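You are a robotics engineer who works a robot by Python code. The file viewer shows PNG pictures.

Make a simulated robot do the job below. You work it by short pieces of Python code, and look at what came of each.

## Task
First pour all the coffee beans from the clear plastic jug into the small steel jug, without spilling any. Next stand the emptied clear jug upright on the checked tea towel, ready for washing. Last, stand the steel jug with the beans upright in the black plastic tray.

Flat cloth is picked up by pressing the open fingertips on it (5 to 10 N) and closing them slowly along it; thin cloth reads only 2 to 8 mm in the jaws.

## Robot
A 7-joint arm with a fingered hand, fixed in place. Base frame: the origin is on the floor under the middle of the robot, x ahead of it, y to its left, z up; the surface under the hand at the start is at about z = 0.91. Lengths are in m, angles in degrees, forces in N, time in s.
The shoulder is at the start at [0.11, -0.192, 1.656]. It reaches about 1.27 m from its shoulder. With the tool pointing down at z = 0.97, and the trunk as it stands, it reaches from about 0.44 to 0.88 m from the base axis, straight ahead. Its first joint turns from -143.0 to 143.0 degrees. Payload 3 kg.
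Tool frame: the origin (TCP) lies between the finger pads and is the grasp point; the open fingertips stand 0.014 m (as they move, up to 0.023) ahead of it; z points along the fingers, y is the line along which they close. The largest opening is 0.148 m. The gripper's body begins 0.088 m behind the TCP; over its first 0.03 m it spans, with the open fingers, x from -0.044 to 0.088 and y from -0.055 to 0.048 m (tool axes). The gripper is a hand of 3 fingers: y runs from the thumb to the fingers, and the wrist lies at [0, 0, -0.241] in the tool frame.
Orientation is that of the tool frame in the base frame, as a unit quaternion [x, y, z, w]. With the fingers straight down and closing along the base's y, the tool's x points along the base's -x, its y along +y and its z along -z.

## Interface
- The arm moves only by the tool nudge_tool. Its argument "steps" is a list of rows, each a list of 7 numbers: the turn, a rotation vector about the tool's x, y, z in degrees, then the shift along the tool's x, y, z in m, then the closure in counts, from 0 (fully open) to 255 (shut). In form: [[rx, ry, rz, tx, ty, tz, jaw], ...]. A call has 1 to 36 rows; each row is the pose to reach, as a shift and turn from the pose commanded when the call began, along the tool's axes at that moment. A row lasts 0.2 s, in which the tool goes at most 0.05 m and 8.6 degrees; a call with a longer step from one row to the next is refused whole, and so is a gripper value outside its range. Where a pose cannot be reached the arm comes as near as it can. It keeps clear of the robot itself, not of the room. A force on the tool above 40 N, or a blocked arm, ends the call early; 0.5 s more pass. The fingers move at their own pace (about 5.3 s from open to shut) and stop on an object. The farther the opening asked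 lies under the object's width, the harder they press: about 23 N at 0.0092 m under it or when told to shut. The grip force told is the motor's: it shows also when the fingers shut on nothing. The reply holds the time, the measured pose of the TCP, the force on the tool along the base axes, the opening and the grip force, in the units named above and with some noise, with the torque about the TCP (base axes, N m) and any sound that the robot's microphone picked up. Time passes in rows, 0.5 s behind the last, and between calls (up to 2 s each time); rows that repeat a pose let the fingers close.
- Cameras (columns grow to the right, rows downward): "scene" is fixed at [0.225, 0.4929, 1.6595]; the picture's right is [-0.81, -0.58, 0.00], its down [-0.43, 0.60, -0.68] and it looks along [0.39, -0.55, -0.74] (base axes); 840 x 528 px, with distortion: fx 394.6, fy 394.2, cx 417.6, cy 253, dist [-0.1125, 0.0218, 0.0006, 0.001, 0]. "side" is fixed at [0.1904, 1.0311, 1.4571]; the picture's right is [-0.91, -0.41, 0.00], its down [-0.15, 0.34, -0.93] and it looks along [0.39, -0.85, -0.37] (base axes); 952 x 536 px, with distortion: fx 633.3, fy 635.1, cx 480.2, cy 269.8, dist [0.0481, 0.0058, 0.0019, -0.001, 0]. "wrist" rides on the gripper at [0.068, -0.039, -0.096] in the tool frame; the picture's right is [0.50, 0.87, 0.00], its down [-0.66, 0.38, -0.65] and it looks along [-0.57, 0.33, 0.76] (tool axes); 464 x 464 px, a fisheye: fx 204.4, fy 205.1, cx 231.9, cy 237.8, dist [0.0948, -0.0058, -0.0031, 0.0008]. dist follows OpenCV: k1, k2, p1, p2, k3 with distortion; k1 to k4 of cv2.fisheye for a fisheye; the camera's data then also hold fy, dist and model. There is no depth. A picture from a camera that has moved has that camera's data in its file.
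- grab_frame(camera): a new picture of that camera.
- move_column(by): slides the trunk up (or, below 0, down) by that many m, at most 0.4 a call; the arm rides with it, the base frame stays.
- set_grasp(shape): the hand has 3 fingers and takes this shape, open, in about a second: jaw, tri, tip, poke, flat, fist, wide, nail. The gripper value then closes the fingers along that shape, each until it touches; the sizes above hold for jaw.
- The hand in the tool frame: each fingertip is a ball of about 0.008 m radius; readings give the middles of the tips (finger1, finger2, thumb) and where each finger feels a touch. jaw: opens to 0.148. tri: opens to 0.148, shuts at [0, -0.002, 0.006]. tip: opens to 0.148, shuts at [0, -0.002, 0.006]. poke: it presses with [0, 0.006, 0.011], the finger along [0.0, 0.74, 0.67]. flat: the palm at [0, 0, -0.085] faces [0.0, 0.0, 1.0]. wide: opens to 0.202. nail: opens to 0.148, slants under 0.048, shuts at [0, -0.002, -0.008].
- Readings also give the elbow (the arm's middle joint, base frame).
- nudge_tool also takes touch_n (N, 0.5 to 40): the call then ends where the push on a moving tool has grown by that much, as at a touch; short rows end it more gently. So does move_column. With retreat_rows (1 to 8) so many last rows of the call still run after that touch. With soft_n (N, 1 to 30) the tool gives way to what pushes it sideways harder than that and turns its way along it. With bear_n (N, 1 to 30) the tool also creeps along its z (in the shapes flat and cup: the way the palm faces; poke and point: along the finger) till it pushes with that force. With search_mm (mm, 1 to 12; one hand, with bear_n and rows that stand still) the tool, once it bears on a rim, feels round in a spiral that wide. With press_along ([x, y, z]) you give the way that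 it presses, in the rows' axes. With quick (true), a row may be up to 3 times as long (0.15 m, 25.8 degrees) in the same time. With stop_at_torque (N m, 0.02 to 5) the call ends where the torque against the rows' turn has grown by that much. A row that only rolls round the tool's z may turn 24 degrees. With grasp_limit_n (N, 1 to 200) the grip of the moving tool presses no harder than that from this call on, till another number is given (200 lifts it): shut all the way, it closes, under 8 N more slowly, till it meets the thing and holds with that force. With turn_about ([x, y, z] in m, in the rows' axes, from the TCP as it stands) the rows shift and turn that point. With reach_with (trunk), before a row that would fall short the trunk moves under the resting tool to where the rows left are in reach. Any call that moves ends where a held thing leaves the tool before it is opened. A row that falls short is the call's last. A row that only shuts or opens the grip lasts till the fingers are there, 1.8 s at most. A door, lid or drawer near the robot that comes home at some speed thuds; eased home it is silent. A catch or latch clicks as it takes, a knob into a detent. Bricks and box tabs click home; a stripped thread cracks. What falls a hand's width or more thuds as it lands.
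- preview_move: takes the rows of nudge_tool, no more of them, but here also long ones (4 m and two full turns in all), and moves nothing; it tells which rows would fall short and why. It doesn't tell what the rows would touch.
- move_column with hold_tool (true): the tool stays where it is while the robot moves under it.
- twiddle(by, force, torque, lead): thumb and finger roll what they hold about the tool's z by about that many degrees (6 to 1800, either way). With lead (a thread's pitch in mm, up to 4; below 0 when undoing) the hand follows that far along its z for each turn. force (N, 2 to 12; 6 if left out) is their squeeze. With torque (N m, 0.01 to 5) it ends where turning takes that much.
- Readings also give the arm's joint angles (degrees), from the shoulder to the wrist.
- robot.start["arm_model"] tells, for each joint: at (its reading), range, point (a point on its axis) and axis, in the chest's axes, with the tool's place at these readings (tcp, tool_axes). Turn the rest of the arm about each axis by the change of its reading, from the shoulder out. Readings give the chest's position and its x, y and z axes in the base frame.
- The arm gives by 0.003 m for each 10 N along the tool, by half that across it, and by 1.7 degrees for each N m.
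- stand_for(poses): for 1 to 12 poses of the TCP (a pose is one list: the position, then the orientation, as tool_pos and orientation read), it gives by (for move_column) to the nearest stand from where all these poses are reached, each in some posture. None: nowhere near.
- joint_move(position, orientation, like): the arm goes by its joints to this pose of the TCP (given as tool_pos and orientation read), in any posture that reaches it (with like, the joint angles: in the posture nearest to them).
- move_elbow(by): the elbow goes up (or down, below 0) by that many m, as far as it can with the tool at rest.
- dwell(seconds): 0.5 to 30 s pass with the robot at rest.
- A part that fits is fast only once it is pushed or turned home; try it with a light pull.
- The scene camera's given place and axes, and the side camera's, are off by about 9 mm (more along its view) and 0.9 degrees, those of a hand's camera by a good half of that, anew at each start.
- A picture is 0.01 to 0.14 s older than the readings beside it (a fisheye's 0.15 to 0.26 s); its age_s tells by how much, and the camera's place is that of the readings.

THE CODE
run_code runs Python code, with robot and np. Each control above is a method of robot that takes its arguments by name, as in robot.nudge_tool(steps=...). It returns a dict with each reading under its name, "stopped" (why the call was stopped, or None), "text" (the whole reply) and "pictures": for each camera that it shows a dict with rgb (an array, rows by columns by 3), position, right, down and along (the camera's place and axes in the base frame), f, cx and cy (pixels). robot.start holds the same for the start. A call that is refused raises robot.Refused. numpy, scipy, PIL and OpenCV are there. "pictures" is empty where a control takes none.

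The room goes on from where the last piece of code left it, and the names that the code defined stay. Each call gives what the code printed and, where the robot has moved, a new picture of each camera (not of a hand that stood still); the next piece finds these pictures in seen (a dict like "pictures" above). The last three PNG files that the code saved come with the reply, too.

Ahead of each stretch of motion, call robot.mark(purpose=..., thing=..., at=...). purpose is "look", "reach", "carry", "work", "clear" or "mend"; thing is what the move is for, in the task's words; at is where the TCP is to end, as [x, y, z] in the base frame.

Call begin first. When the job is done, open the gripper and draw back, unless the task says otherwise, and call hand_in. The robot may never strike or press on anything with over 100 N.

Request:
begin()

```text
The code runs in /workdir/runs/start0.
time_s: 0.0
tool_pos: [0.7384, 0.1551, 1.3821]
orientation: [0.0, 1.0, 0.003, 0.001]
ft_force: [0.3, 0.8, 0.0]
torque: [0.01, 0.02, -0.02]
gripper_width: 0.148
grasp_force: 0.0
shape: jaw
fingertips: [[0.0717, 0.0404, 0.0059], [-0.0706, 0.0418, 0.0062], [-0.0003, -0.0821, 0.0058]]
joint angles: [25.7, 37.4, -33.6, 5.4, 23.4, -39.4, -38.5]
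elbow: [0.5747, -0.0457, 1.6319]
trunk travel left (down, up): [-0.774, 0.116]
chest position: [0.0033, -0.0012, 1.5722]
chest axes: [[1.0, -0.0002, -0.0021], [0.0002, 1.0, 0.0007], [0.0021, -0.0007, 1.0]]
at 0 s; pictures: scene, wrist, side
```

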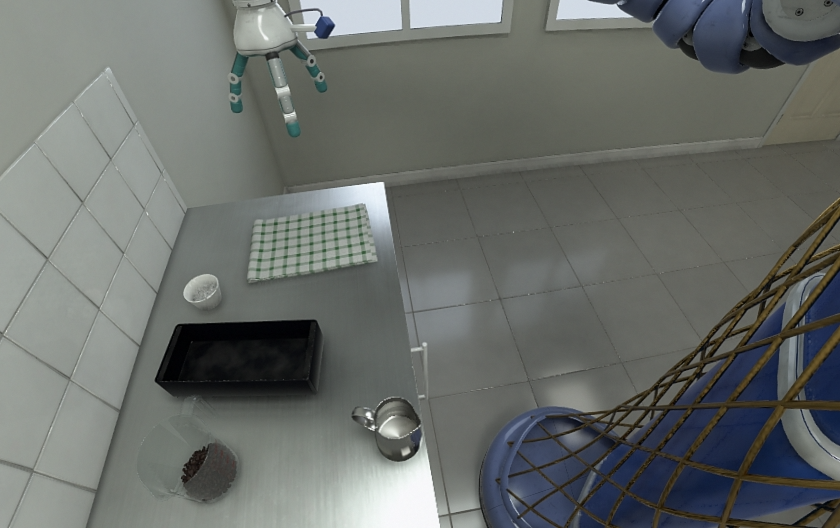

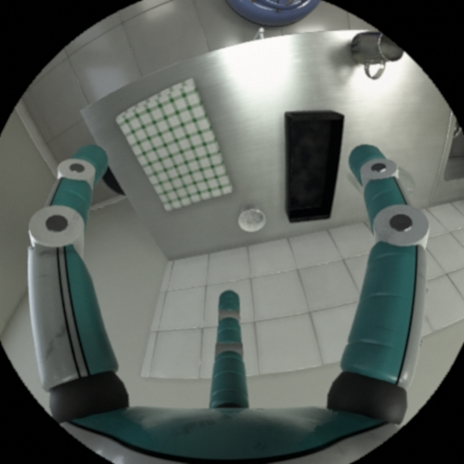

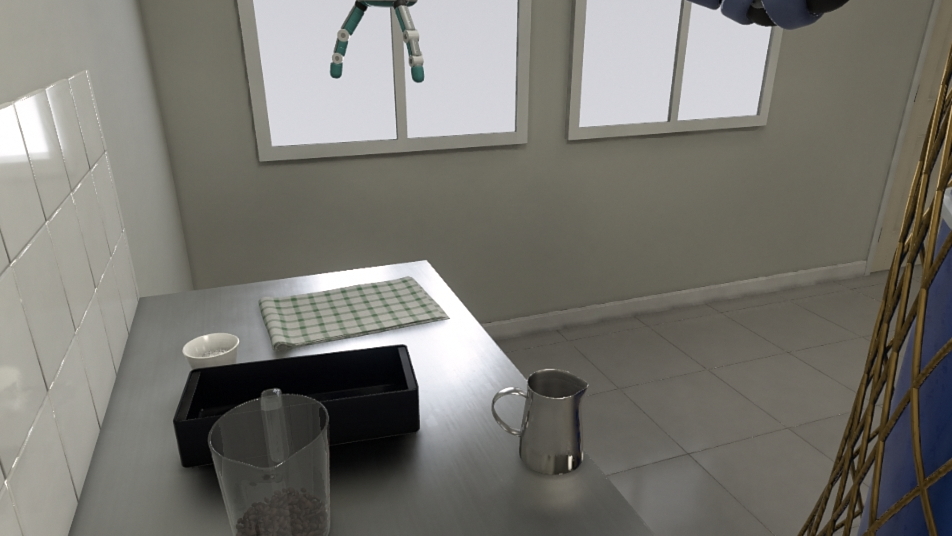

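```python
import cv2, os
from PIL import Image
S=robot.start
print(S.keys())
for k,v in S.items():
    if k not in('pictures','text'): print(k,v)
for c,p in S['pictures'].items():
    print(c,{k:(v if k!='rgb' else v.shape) for k,v in p.items()})
def crop(p,box,s,name,grid=20):
    im=p['rgb'] if isinstance(p,dict) else p
    x0,y0,x1,y1=box
    c=np.ascontiguousarray(im[y0:y1,x0:x1])
    c=cv2.resize(c,None,fx=s,fy=s,interpolation=cv2.INTER_CUBIC)
    if grid:
        for x in range((x0//grid+1)*grid,x1,grid):
            X=int((x-x0+.5)*s); cv2.line(c,(X,0),(X,8),(255,255,0),1); cv2.putText(c,str(x),(X-12,20),0,0.4,(255,255,0),1)
        for y in range((y0//grid+1)*grid,y1,grid):
            Y=int((y-y0+.5)*s); cv2.line(c,(0,Y),(8,Y),(255,255,0),1); cv2.putText(c,str(y),(10,Y+4),0,0.4,(255,255,0),1)
    Image.fromarray(c).save(name); return c
P=S['pictures']
crop(P['scene'],(120,370,280,528),6,'a.png')
crop(P['side'],(180,366,360,536),6,'b.png')
crop(P['side'],(470,350,610,490),7,'c.png')
```

```text
dict_keys(['stopped', 'text', 'time_s', 'tool_pos', 'orientation', 'ft_force', 'torque', 'gripper_width', 'grasp_force', 'shape', 'fingertips', 'joint angles', 'elbow', 'trunk travel left (down, up)', 'chest position', 'chest axes', 'pictures', 'arm_model'])
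stopped None
time_s 0.0
tool_pos [0.7384, 0.1551, 1.3821]
orientation [0.0, 1.0, 0.003, 0.001]
ft_force [0.3, 0.8, 0.0]
torque [0.01, 0.02, -0.02]
gripper_width 0.148
grasp_force 0.0
shape jaw
fingertips [[0.0717, 0.0404, 0.0059], [-0.0706, 0.0418, 0.0062], [-0.0003, -0.0821, 0.0058]]
joint angles [25.7, 37.4, -33.6, 5.4, 23.4, -39.4, -38.5]
elbow [0.5747, -0.0457, 1.6319]
trunk travel left (down, up) [-0.774, 0.116]
chest position [0.0033, -0.0012, 1.5722]
chest axes [[1.0, -0.0002, -0.0021], [0.0002, 1.0, 0.0007], [0.0021, -0.0007, 1.0]]
arm_model {'at': [25.67, 37.41, -33.58, 5.41, 23.39, -39.42, -38.46], 'range': [[-141.0, 141.0], [-24.0, 37.0], [-36.0, 36.0], [-17.0, 37.0], [-164.0, 164.0], [-39.0, 39.0], [-172.0, 172.0]], 'point': [[0.1066, -0.1908, 0.0854], [0.2197, -0.2451, -0.0833], [0.3603, -0.2639, -0.0278], [0.5714, -0.0451, 0.0598], [0.6148, 0.0096, 0.0979], [0.7321, 0.1571, 0.0542], [0.7324, 0.1573, -0.0058]], 'axis': [[0.0021, -0.0007, -1.0], [-1.2995, -2.7039, -0.0007], [0.6861, -0.3293, -1.8495], [2.3994, -2.8769, 1.4024], [0.5455, 0.6882, 0.4783], [2.3488, -1.8663, 0.0062], [0.0051, 0.0031, -1.0]], 'slides': [False, False, False, False, False, False, False], 'tcp': [0.7334, 0.1579, -0.1865], 'tool_axes': [[-1.0, 0.0002, -0.0051], [0.0002, 1.0, 0.0031], [0.0051, 0.0031, -1.0]]}
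scene {'position': array([0.225 , 0.4929, 1.6595]), 'right': array([-0.813 , -0.5823,  0.    ]), 'down': array([-0.4285,  0.5982, -0.6772]), 'along': array([ 0.3943, -0.5505, -0.7358]), 'f': 394.6, 'cx': 417.6, 'cy': 253.0, 'fy': 394.2, 'dist': array([-0.1125,  0.0218,  0.0006,  0.001 ,  0.    ]), 'model': 'radial', 'age_s': 0.075, 'rgb': (528, 840, 3)}
wrist {'position': array([0.6703, 0.117 , 1.4776]), 'right': array([-0.4995,  0.8663,  0.004 ]), 'down': array([0.6548, 0.3745, 0.6566]), 'along': array([ 0.5673,  0.3305, -0.7542]), 'f': 204.4, 'cx': 231.9, 'cy': 237.8, 'fy': 205.1, 'dist': array([ 0.0948, -0.0058, -0.0031,  0.0008]), 'model': 'fisheye', 'age_s': 0.216, 'rgb': (464, 464, 3)}
side {'position': array([0.1904, 1.0311, 1.4571]), 'right': array([-0.91  , -0.4147,  0.    ]), 'down': array([-0.1533,  0.3364, -0.9292]), 'along': array([ 0.3853, -0.8455, -0.3697]), 'f': 633.3, 'cx': 480.2, 'cy': 269.8, 'fy': 635.1, 'dist': array([ 0.0481,  0.0058,  0.0019, -0.001 ,  0.    ]), 'model': 'radial', 'age_s': 0.062, 'rgb': (536, 952, 3)}
at 0 s; pictures: a.png, b.png, c.png
```

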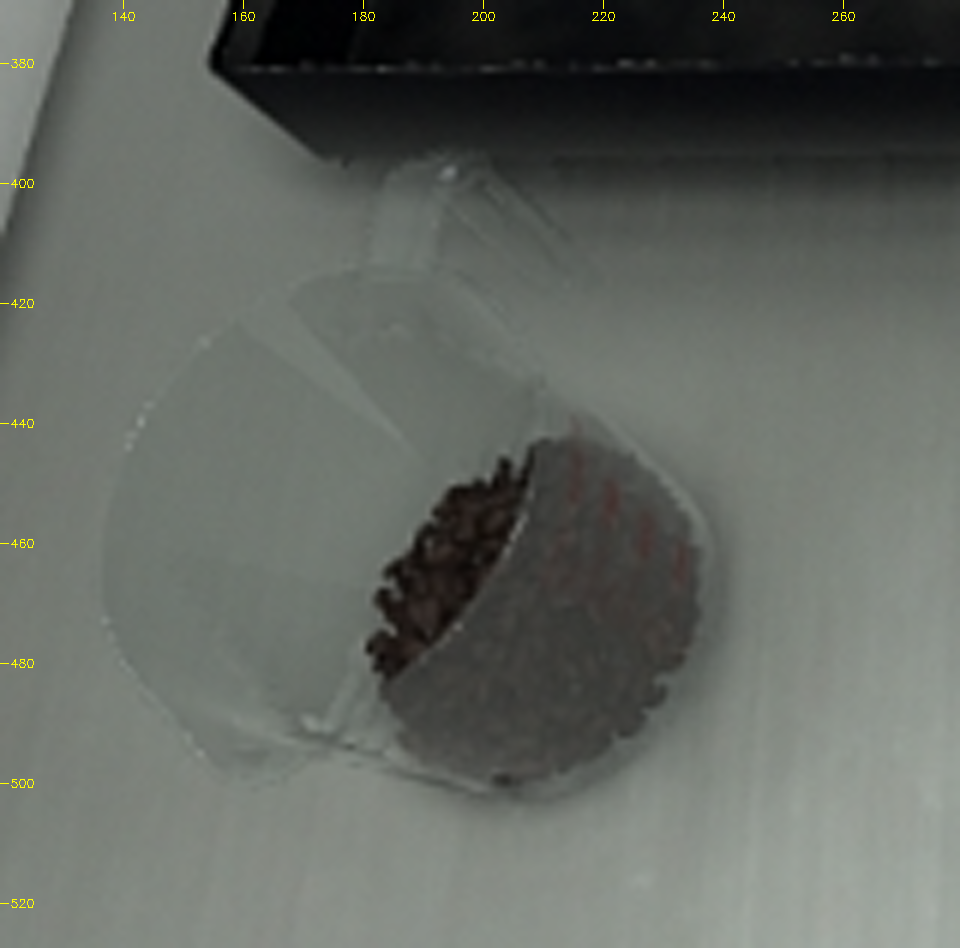

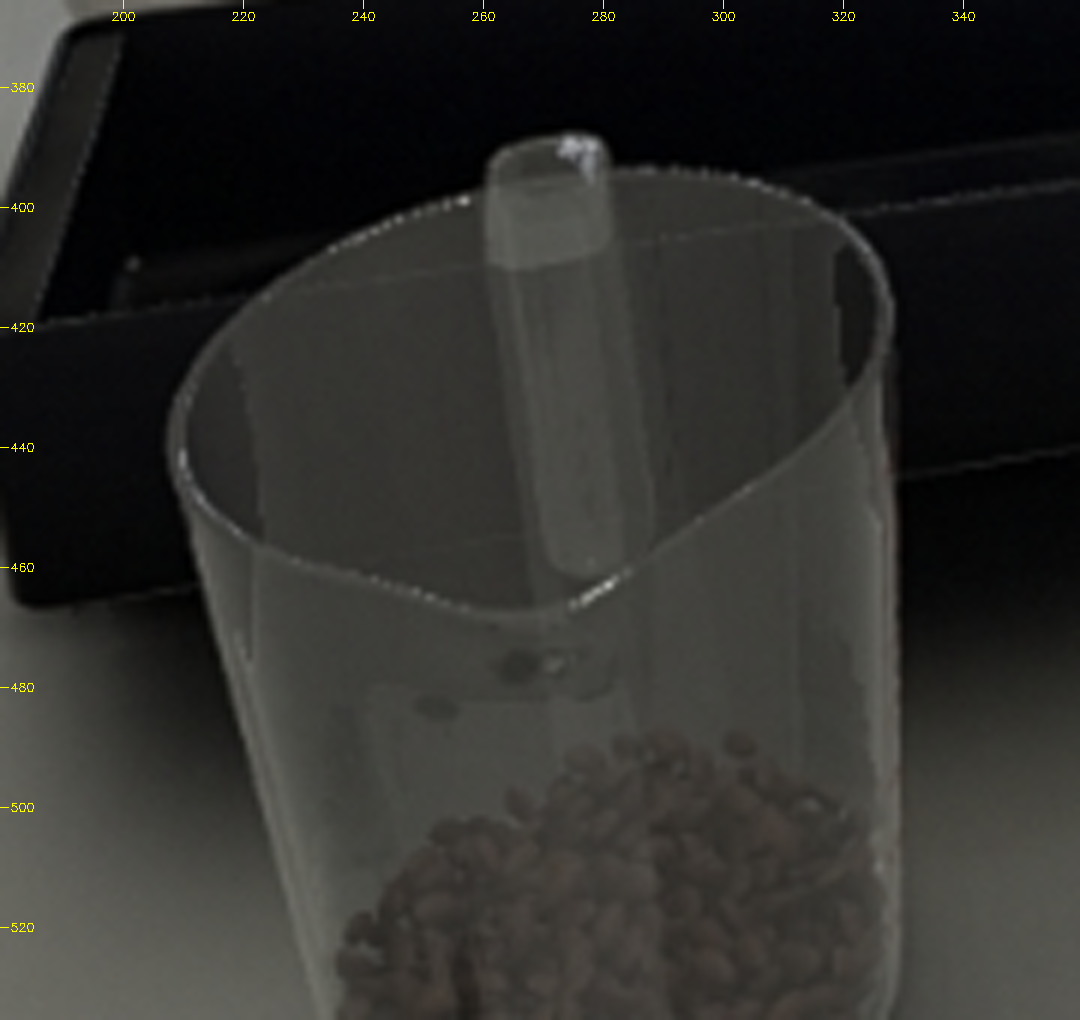

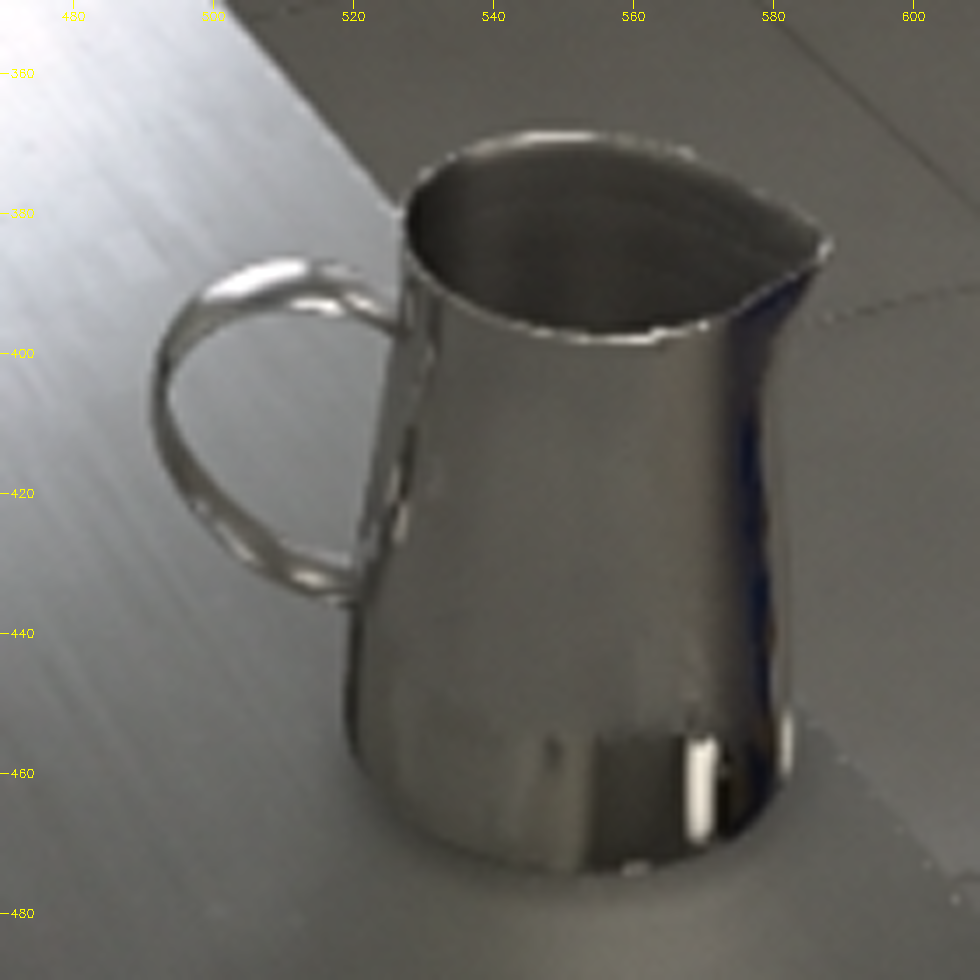

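```python
def avg(cam,n=6):
    ims=[];
    for i in range(n):
        r=robot.grab_frame(camera=cam); p=r['pictures'][cam]; ims.append(p['rgb'].astype(float))
    q=dict(p); q['rgb']=np.clip(np.mean(ims,0)+.5,0,255).astype(np.uint8); return q
P0={c:avg(c) for c in ('scene','side','wrist')}
crop(P0['scene'],(335,380,445,480),9,'a.png',10)
crop(P0['wrist'],(270,10,464,240),5,'b.png')
crop(P0['scene'],(140,170,440,410),4,'c.png')
```

```text
at 0 s; pictures: a.png, b.png, c.png
```

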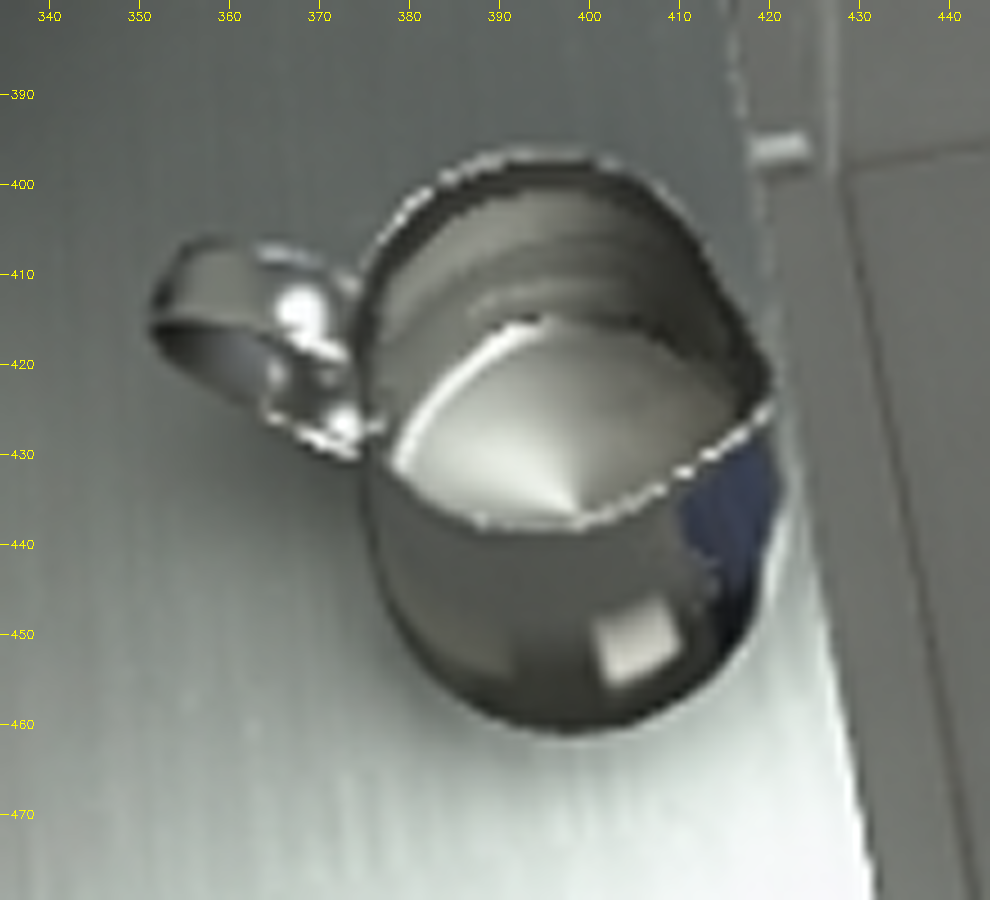

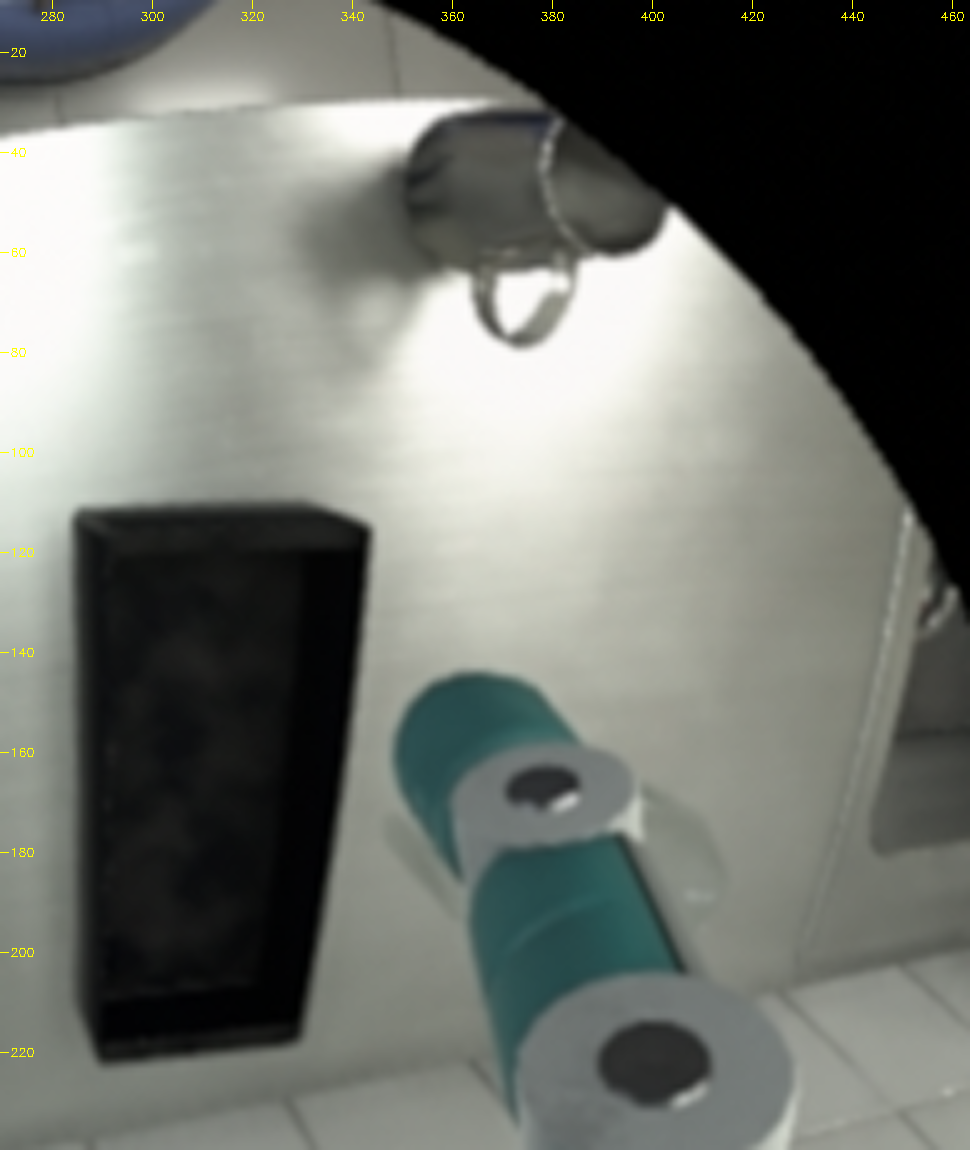

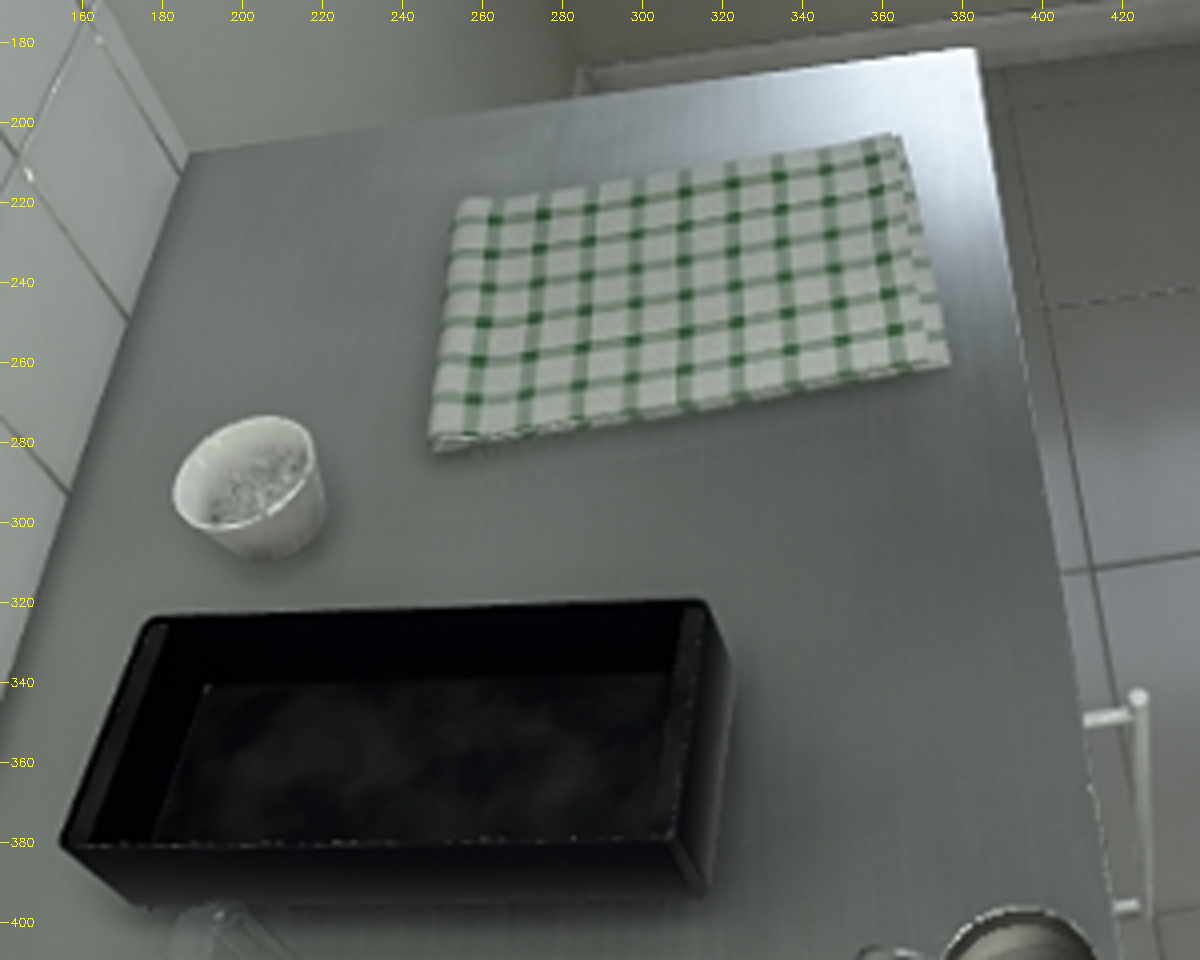

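```python
crop(P0['side'],(120,245,480,480),4,'a.png')
crop(P0['wrist'],(70,60,290,280),5,'b.png')
a=crop(P0['scene'],(210,0,350,150),5,'c.png'); b=crop(P0['side'],(310,0,450,150),5,'c.png')
Image.fromarray(np.hstack([a,b])).save('c.png')
```

```text
at 0 s; pictures: a.png, b.png, c.png
```

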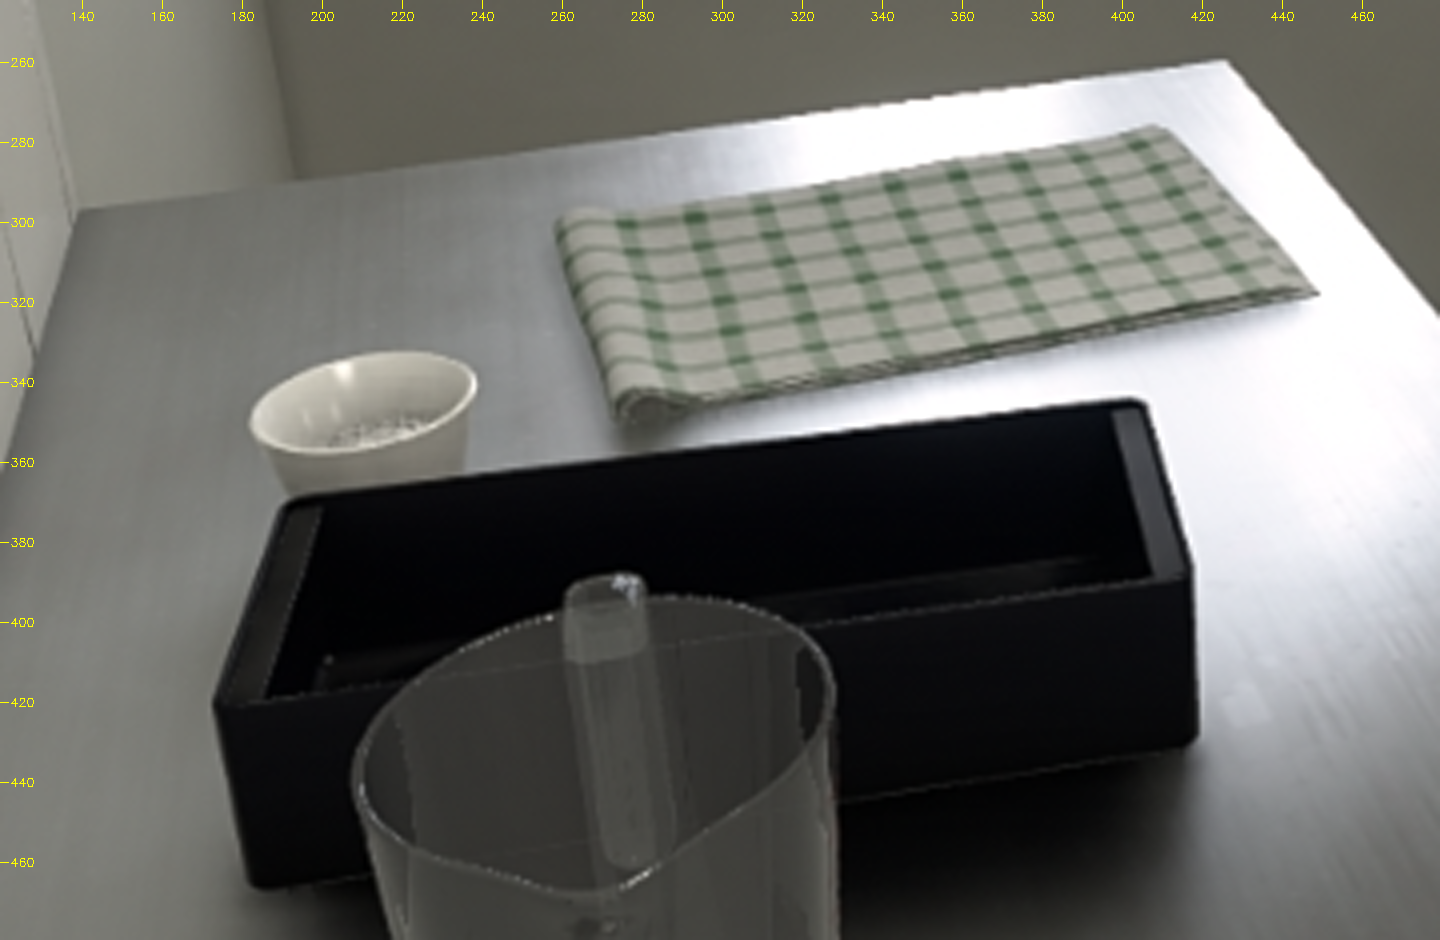

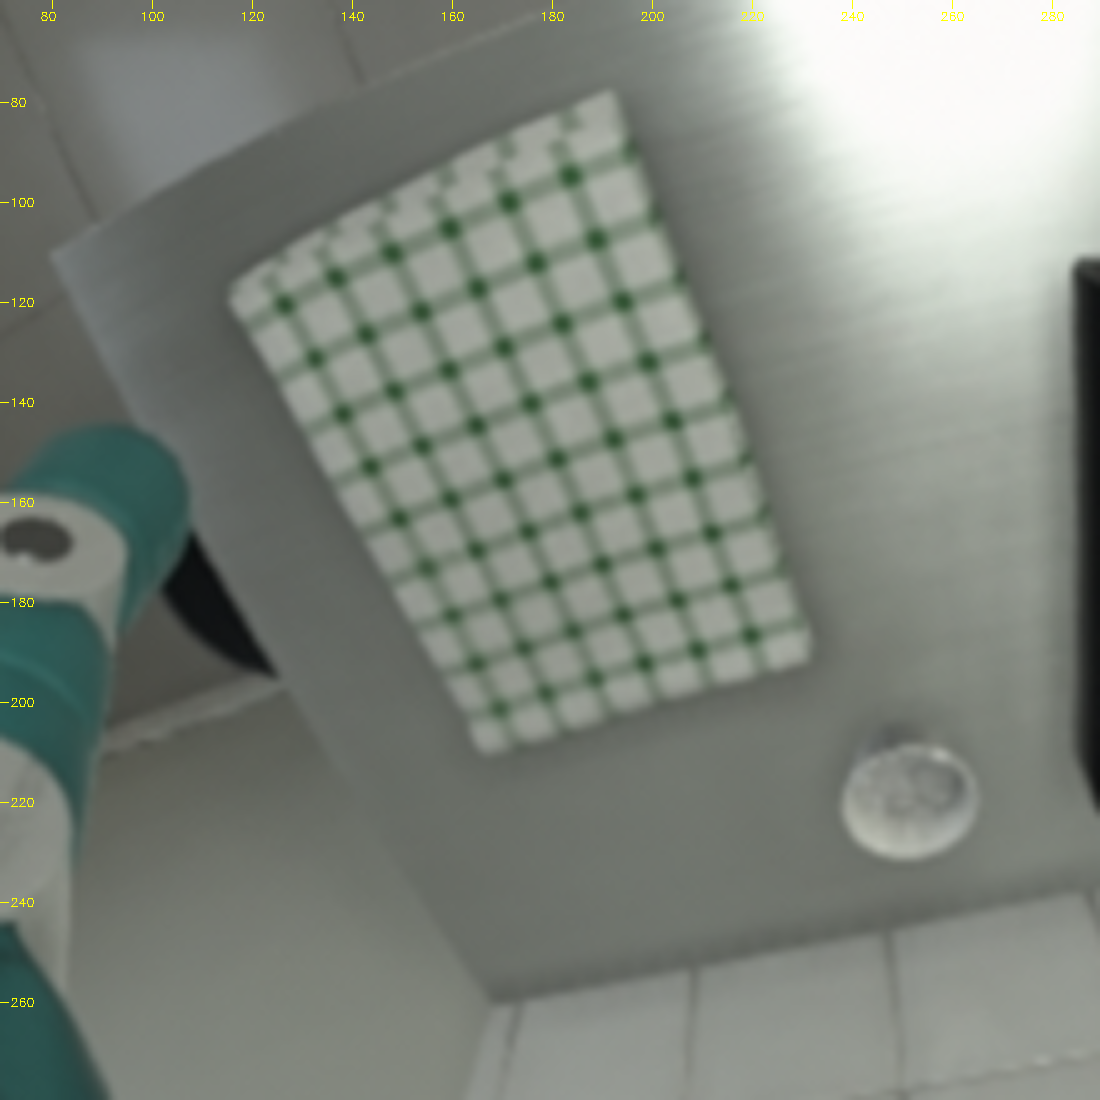

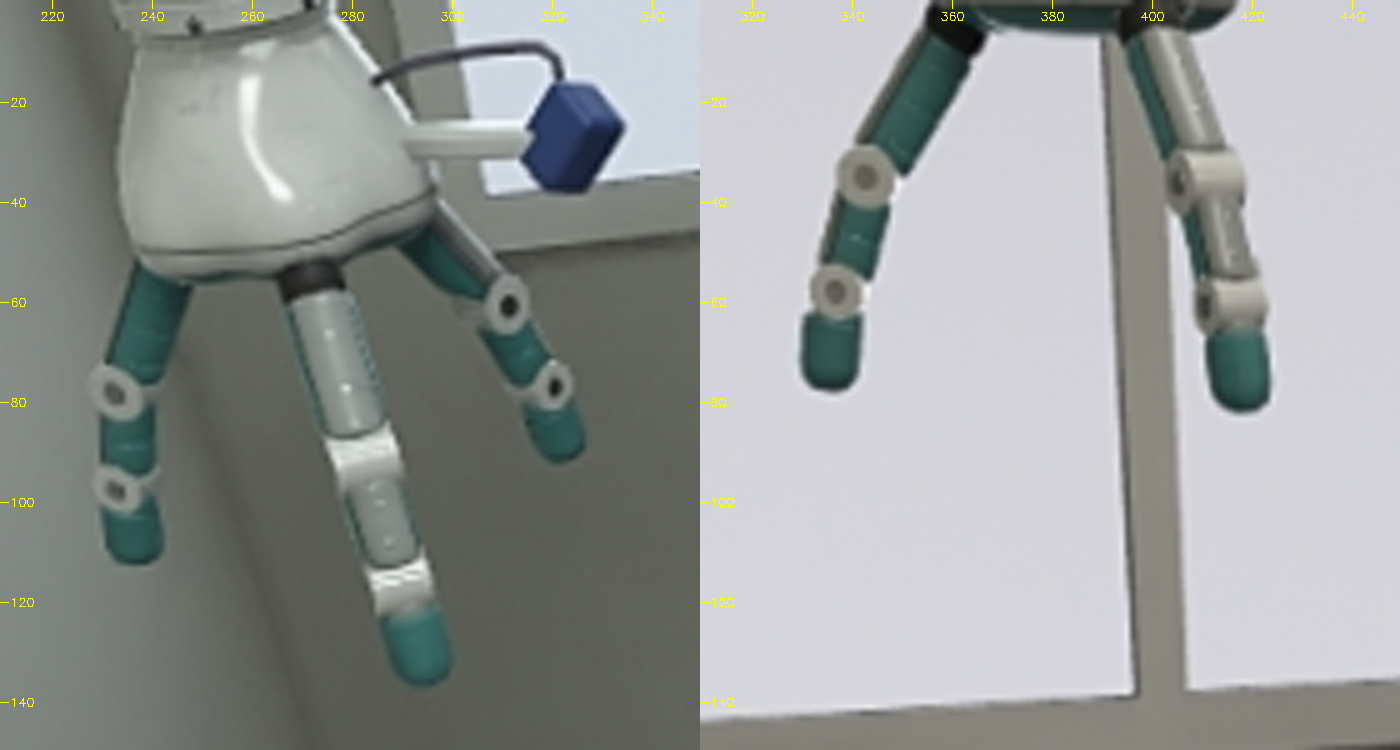

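```python
from scipy.spatial.transform import Rotation as Rot, Slerp
from scipy.optimize import least_squares
np.set_printoptions(precision=4,suppress=True,linewidth=160)
CORR={'scene':np.zeros(6),'side':np.zeros(6),'wrist':np.zeros(6)}
def camname(p):
    return 'wrist' if p['model']=='fisheye' else ('scene' if p['f']<500 else 'side')
def campose(p,corr=None):
    if corr is None: corr=CORR[camname(p)]
    R=np.array([p['right'],p['down'],p['along']]).T
    u,_,vt=np.linalg.svd(R); R=u@vt
    return np.array(p['position'])+R@corr[3:], R@Rot.from_rotvec(corr[:3]).as_matrix()
def proj(p,X,corr=None):
    t,R=campose(p,corr); X=np.atleast_2d(X); c=(X-t)@R; d=p['dist']
    if p['model']=='fisheye':
        r=np.hypot(c[:,0],c[:,1]); th=np.arctan2(r,c[:,2]); td=th*(1+d[0]*th**2+d[1]*th**4+d[2]*th**6+d[3]*th**8)
        x=c[:,0]/r*td; y=c[:,1]/r*td
    else:
        a=c[:,0]/c[:,2]; b=c[:,1]/c[:,2]; r2=a*a+b*b; k=1+d[0]*r2+d[1]*r2**2+d[4]*r2**3
        x=a*k+2*d[2]*a*b+d[3]*(r2+2*a*a); y=b*k+d[2]*(r2+2*b*b)+2*d[3]*a*b
    return np.stack([p['f']*x+p['cx'],p['fy']*y+p['cy']],1)
def ray(p,uv,corr=None):
    t,R=campose(p,corr); K=np.array([[p['f'],0,p['cx']],[0,p['fy'],p['cy']],[0,0,1.]])
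    uv=np.array(uv,float).reshape(-1,1,2)
    if p['model']=='fisheye': n=cv2.fisheye.undistortPoints(uv,K,np.array(p['dist']))
    else: n=cv2.undistortPointsIter(uv,K,np.array(p['dist']),None,None,(3,100,1e-10))
    n=n.reshape(-1,2); v=np.c_[n,np.ones(len(n))]@R.T
    return t,v/np.linalg.norm(v,axis=1)[:,None]
def onz(p,uv,z):
    t,v=ray(p,uv); return t+v*((z-t[2])/v[:,2])[:,None]
def tri(obs):
    A=np.zeros((3,3));b=np.zeros(3)
    for p,uv in obs:
        t,v=ray(p,uv); v=v[0]; M=np.eye(3)-np.outer(v,v); A+=M; b+=M@t
    X=np.linalg.solve(A,b); return X,[ (proj(p,X)[0]-uv).round(1) for p,uv in obs]
def un(box0,s,XY): return (np.array(XY,float)+.5)/s-.5+np.array(box0)
sc=lambda *a: un((140,170),4,a); sd=lambda *a: un((120,245),4,a); wr=lambda *a: un((70,60),5,a); wr2=lambda *a: un((270,10),5,a)
pts={
'tblFR':dict(scene=sc(975,48),side=sd(1226,60),wrist=wr(50,254)),
'tblBR':dict(scene=sc(190,153),side=sd(78,211),wrist=wr(493,1003)),
't00':dict(scene=sc(872,159),side=sd(1139,145),wrist=wr(284,303)),
't05':dict(scene=sc(895,329),side=sd(1236,268),wrist=wr(571,175)),
't04':dict(scene=sc(889,293),side=sd(1213,242),wrist=wr(509,202)),
't70':dict(scene=sc(543,214),side=sd(695,217),wrist=wr(476,663)),
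't75':dict(scene=sc(526,394),side=sd(739,360),wrist=wr(731,583)),
't40':dict(scene=sc(685,191),side=sd(895,186),wrist=wr(400,519)),
't45':dict(scene=sc(685,370),side=sd(965,324),wrist=wr(672,421)),
}
for k,o in pts.items():
    print(k,tri([(P0[c],uv) for c,uv in o.items()]))
Rt=Rot.from_quat(S['orientation']).as_matrix()
tips=np.array(S['fingertips'])@Rt.T+S['tool_pos']
print(tips); print((proj(P0['scene'],tips)-[210,0]+.5)*5); print((proj(P0['side'],tips)-[310,0]+.5)*5+[700,0]); print(proj(P0['wrist'],tips))
```

```text
tblFR (array([ 0.9091, -0.2556,  0.8974]), [array([-3.8,  0.4]), array([5.5, 0.9]), array([-1.4,  1. ])])
tblBR (array([1.3505, 0.1919, 0.8944]), [array([-7.3, -1.1]), array([7.7, 2.4]), array([-1.1, -1.2])])
t00 (array([ 0.8789, -0.0999,  0.9058]), [array([-4.3,  0.8]), array([5.8, 0.6]), array([-1.7,  0.6])])
t05 (array([0.7507, 0.0214, 0.9096]), [array([-4.8,  1.3]), array([ 6.1, -0.3]), array([-2. ,  0.3])])
t04 (array([ 0.777 , -0.0022,  0.9083]), [array([-4.8,  1.1]), array([6.1, 0. ]), array([-1.9,  0.3])])
t70 (array([1.0415, 0.0789, 0.9034]), [array([-5.9, -0. ]), array([6.2, 1.4]), array([-1.6, -0.7])])
t75 (array([0.9148, 0.1993, 0.905 ]), [array([-6.2,  0.5]), array([7.2, 0.9]), array([-1.6, -0.4])])
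t40 (array([0.9705, 0.0034, 0.9046]), [array([-5.2,  0.4]), array([5.7, 1. ]), array([-1.7, -0.4])])
t45 (array([0.8429, 0.1246, 0.9054]), [array([-5.6,  0.9]), array([6.1, 0.3]), array([-1.8, -0.5])])
[[0.6667 0.1955 1.3763]
 [0.809  0.1969 1.3763]
 [0.7387 0.073  1.3758]]
[[385.8896 650.6005]
 [ 92.6157 530.0413]
 [524.6837 436.1763]]
[[1252.7396  385.0686]
 [ 842.7119  366.3856]
 [1245.6841  348.6938]]
[[356.3088 166.8633]
 [231.4187 297.8242]
 [103.2658 169.4018]]
at 0 s; pictures: none, as the robot has not moved
```

```python
crop(P0['scene'],(0,50,220,330),4,'a.png')
crop(P0['side'],(0,50,220,330),4,'b.png')
crop(P0['wrist'],(40,130,440,400),3.5,'c.png')
```

```text
at 0 s; pictures: a.png, b.png, c.png
```

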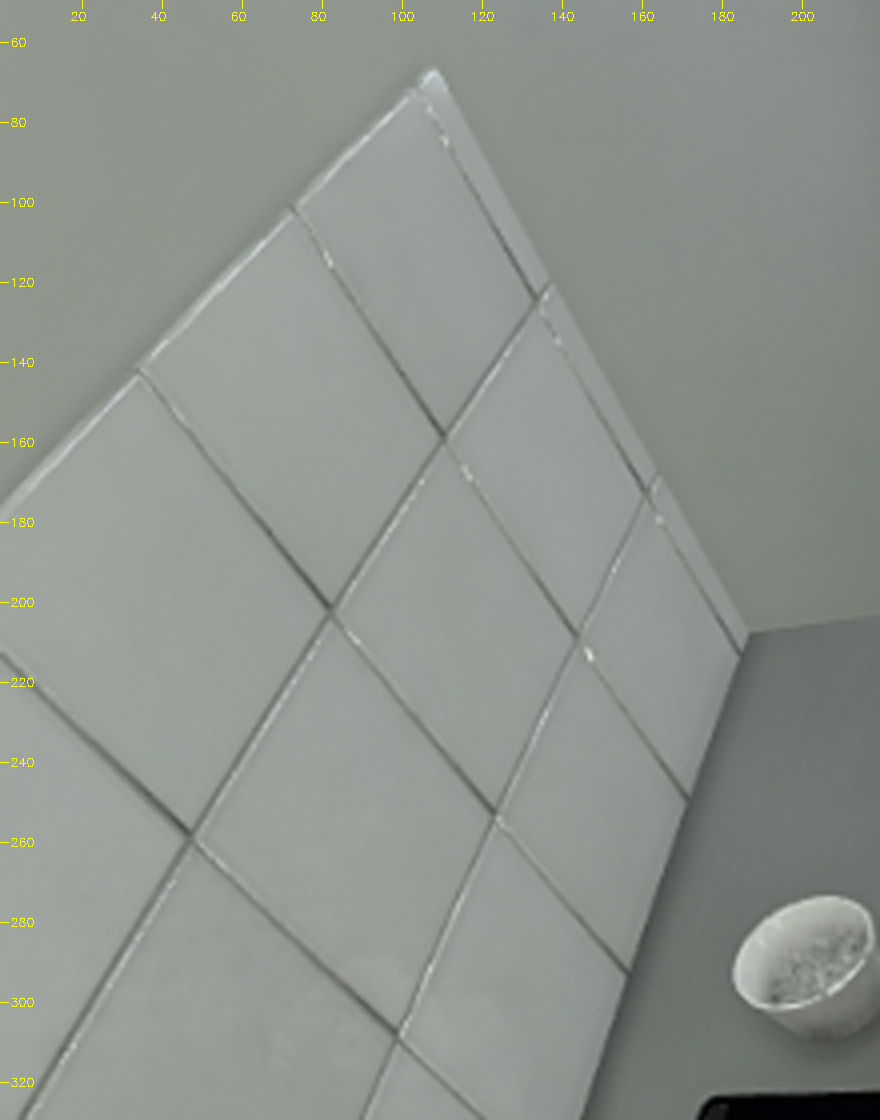

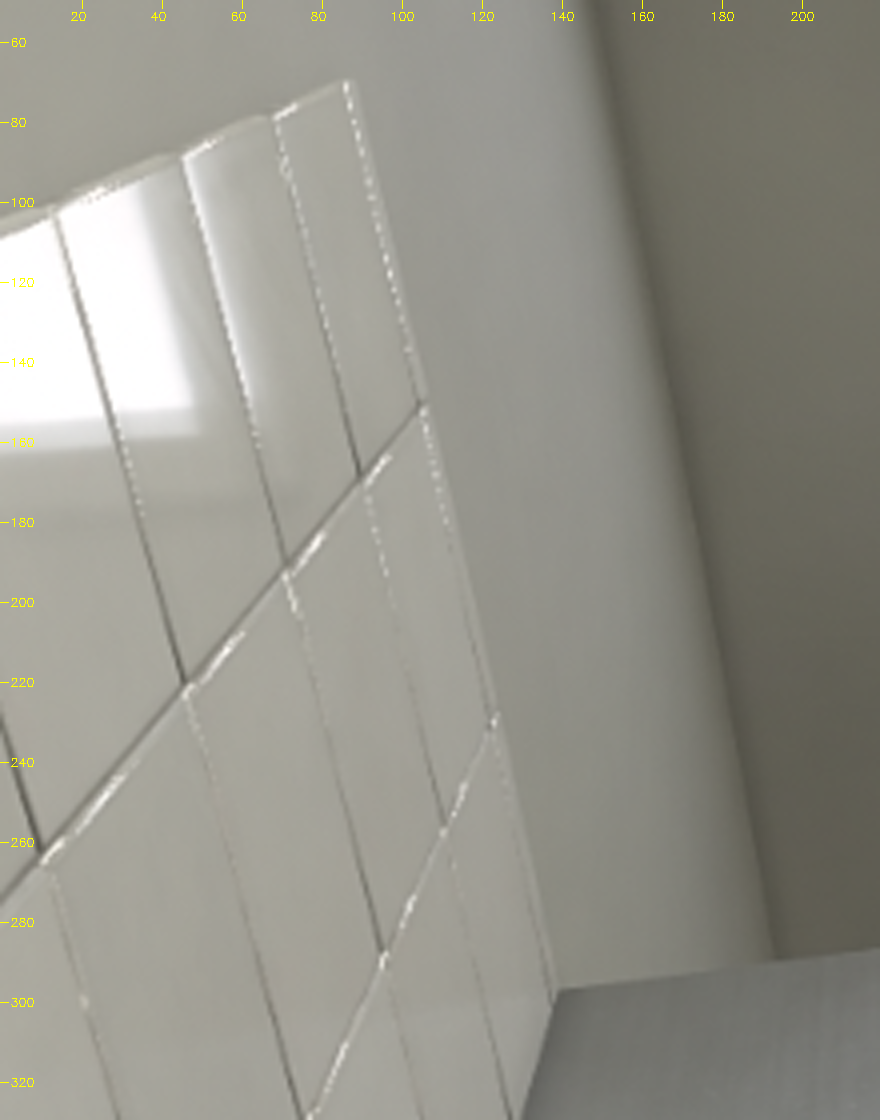

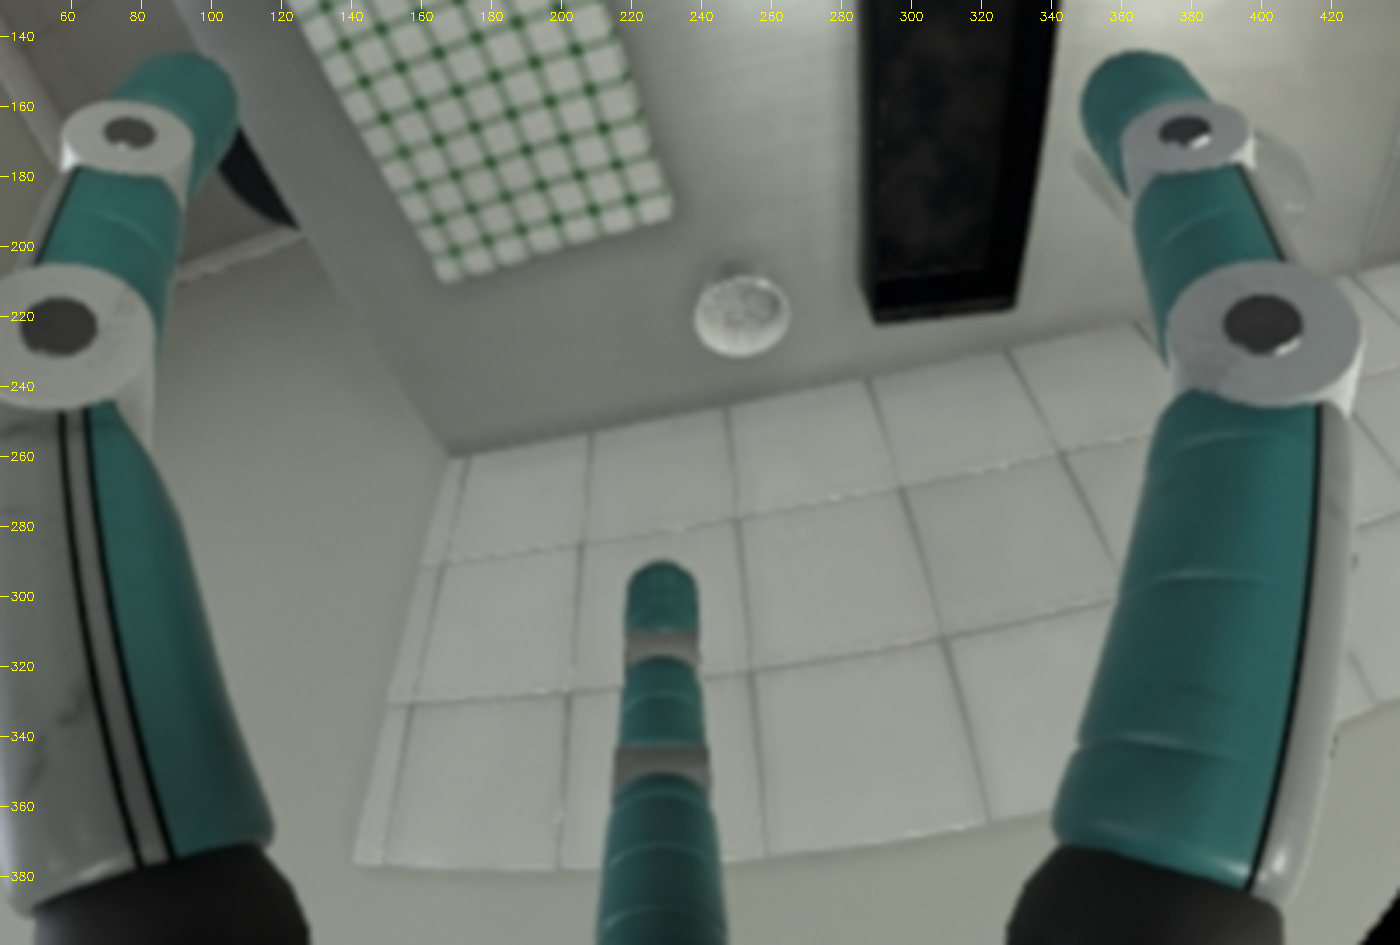

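```python
s4=lambda *a: un((0,50),4,a); w3=lambda *a: un((40,130),3.5,a)
pts.update({
'w02':dict(scene=s4(538,302),side=s4(423,404),wrist=w3(411,704)),
'w12':dict(scene=s4(445,437),side=s4(362,480),wrist=w3(569,692)),
'w22':dict(scene=s4(332,610),side=s4(286,570),wrist=w3(751,673)),
'w32':dict(scene=s4(192,837),side=s4(186,687),wrist=w3(944,639)),
'w11':dict(scene=s4(579,638),side=s4(445,829),wrist=w3(581,542)),
'w21':dict(scene=s4(496,816),side=s4(384,958),wrist=w3(738,519)),
'w31':dict(scene=s4(398,1036),wrist=w3(902,487)),
'w10':dict(scene=s4(690,801),wrist=w3(591,432)),
'w20':dict(scene=s4(631,976),wrist=w3(727,407)),
})
known=[(P0['scene'],tips[0],un((210,0),5,(421,655))),(P0['scene'],tips[1],un((210,0),5,(134,537))),(P0['scene'],tips[2],un((210,0),5,(559,437))),
(P0['side'],tips[0],un((310,0),5,(540,382))),(P0['side'],tips[1],un((310,0),5,(130,363))),
(P0['wrist'],tips[0],w3(1134,102)),(P0['wrist'],tips[1],w3(662,594)),(P0['wrist'],tips[2],w3(185,104))]
def bundle(pts,known):
    names=list(pts); X0=np.array([tri([(P0[c] if isinstance(c,str) else c,uv) for c,uv in pts[k].items()])[0] for k in names])
    cams=['scene','side','wrist']
    def res(x):
        C={c:x[6*i:6*i+6] for i,c in enumerate(cams)}; X=dict(zip(names,x[18:].reshape(-1,3))); r=[]
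        for k in names:
            for c,uv in pts[k].items(): r+=list((proj(P0[c],X[k],C[c])[0]-uv)/0.4)
        for p,Xk,uv in known: r+=list((proj(p,Xk,C[camname(p)])[0]-uv)/(2 if camname(p)=='wrist' else 0.7))
        for c in cams:
            k=0.55 if c=='wrist' else 1
            r+=list(C[c][:3]/np.radians(0.7*k))+list(C[c][3:]/(np.array([.006,.006,.012])*k))
        r.append((X['tblFR'][2]-X['tblBR'][2])/0.001); r.append((X['w20'][2]-X['tblBR'][2])/0.001)
        r.append((X['w32'][2]-X['w02'][2])/0.001); r+=list((X['w22'][:2]-X['w20'][:2])/0.001)
        r.append((X['tblFR'][2]-0.91)/0.006)
        return np.array(r)
    o=least_squares(res,np.r_[np.zeros(18),X0.ravel()],x_scale=0.01)
    for i,c in enumerate(cams): CORR[c]=o.x[6*i:6*i+6]; print(c,np.degrees(CORR[c][:3]),CORR[c][3:])
    print('cost',o.cost,len(o.fun))
    return dict(zip(names,o.x[18:].reshape(-1,3)))
XX=bundle(pts,known)
for k,o in pts.items(): print(k,tri([(P0[c],uv) for c,uv in o.items()]))
for p,X,uv in known: print(camname(p),proj(p,X)[0]-uv)
```

```text
scene [-0.4881 -1.3288  0.6892] [ 0.0034 -0.0002 -0.0086]
side [-0.1166  0.2384 -0.1347] [-0.0005 -0.0031  0.0042]
wrist [ 0.0511  0.3985 -0.1218] [0.0004 0.0019 0.0096]
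cost 16.911627195107766 142
tblFR (array([ 0.9042, -0.2325,  0.9076]), [array([-0. , -0.2]), array([0. , 0.2]), array([ 0.1, -0.1])])
tblBR (array([1.3385, 0.2061, 0.9066]), [array([0.1, 0.3]), array([0.3, 0.1]), array([-0.1,  0.3])])
t00 (array([ 0.8761, -0.0826,  0.9145]), [array([0.1, 0.1]), array([ 0. , -0.1]), array([0. , 0.1])])
t05 (array([0.7517, 0.0337, 0.9149]), [array([-0. ,  0.1]), array([-0. , -0.1]), array([-0., -0.])])
t04 (array([0.7774, 0.011 , 0.9142]), [array([-0.1, -0. ]), array([0., 0.]), array([-0. , -0.1])])
t70 (array([1.0356, 0.0934, 0.9135]), [array([0., 0.]), array([ 0., -0.]), array([-0.,  0.])])
t75 (array([0.9131, 0.2103, 0.9125]), [array([ 0.2, -0.1]), array([0.4, 0.3]), array([0.1, 0.4])])
t40 (array([0.9657, 0.0191, 0.9143]), [array([-0. ,  0.1]), array([-0.2, -0.2]), array([-0.1, -0.2])])
t45 (array([0.8423, 0.1362, 0.9122]), [array([ 0.1, -0. ]), array([-0.4, -0. ]), array([ 0.1, -0.2])])
w02 (array([1.3154, 0.2262, 1.2162]), [array([-0. , -0.6]), array([-0.1,  0.3]), array([ 0.2, -0.2])])
w12 (array([1.2096, 0.3347, 1.2145]), [array([0.1, 0.2]), array([-0.2, -0.3]), array([-0., -0.])])
w22 (array([1.1014, 0.4431, 1.2153]), [array([-0.2,  0.1]), array([-0.2, -0.6]), array([-0.1, -0.3])])
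w32 (array([0.9925, 0.551 , 1.2155]), [array([-0.1, -0.2]), array([0. , 0.2]), array([ 0.1, -0. ])])
w11 (array([1.21  , 0.3335, 1.0602]), [array([0.2, 0.2]), array([0.2, 0.1]), array([-0. ,  0.3])])
w21 (array([1.1004, 0.4428, 1.0622]), [array([-0.1, -0.2]), array([0.1, 0.2]), array([ 0., -0.])])
w31 (array([0.9917, 0.5505, 1.0621]), [array([0.4, 0.2]), array([0. , 0.3])])
w10 (array([1.2121, 0.333 , 0.9068]), [array([-0.1, -0. ]), array([-0. , -0.1])])
w20 (array([1.1008, 0.4419, 0.9095]), [array([-0.4, -0.2]), array([-0. , -0.3])])
scene [ 0.4022 -0.2524]
scene [0.1249 0.4824]
scene [-0.5965  0.2159]
side [0.2294 0.0959]
side [-0.3133 -0.2445]
wrist [ 0.1526 -0.4831]
wrist [ 0.5863 -0.256 ]
wrist [-0.9144  1.0611]
at 0 s; pictures: none, as the robot has not moved
```

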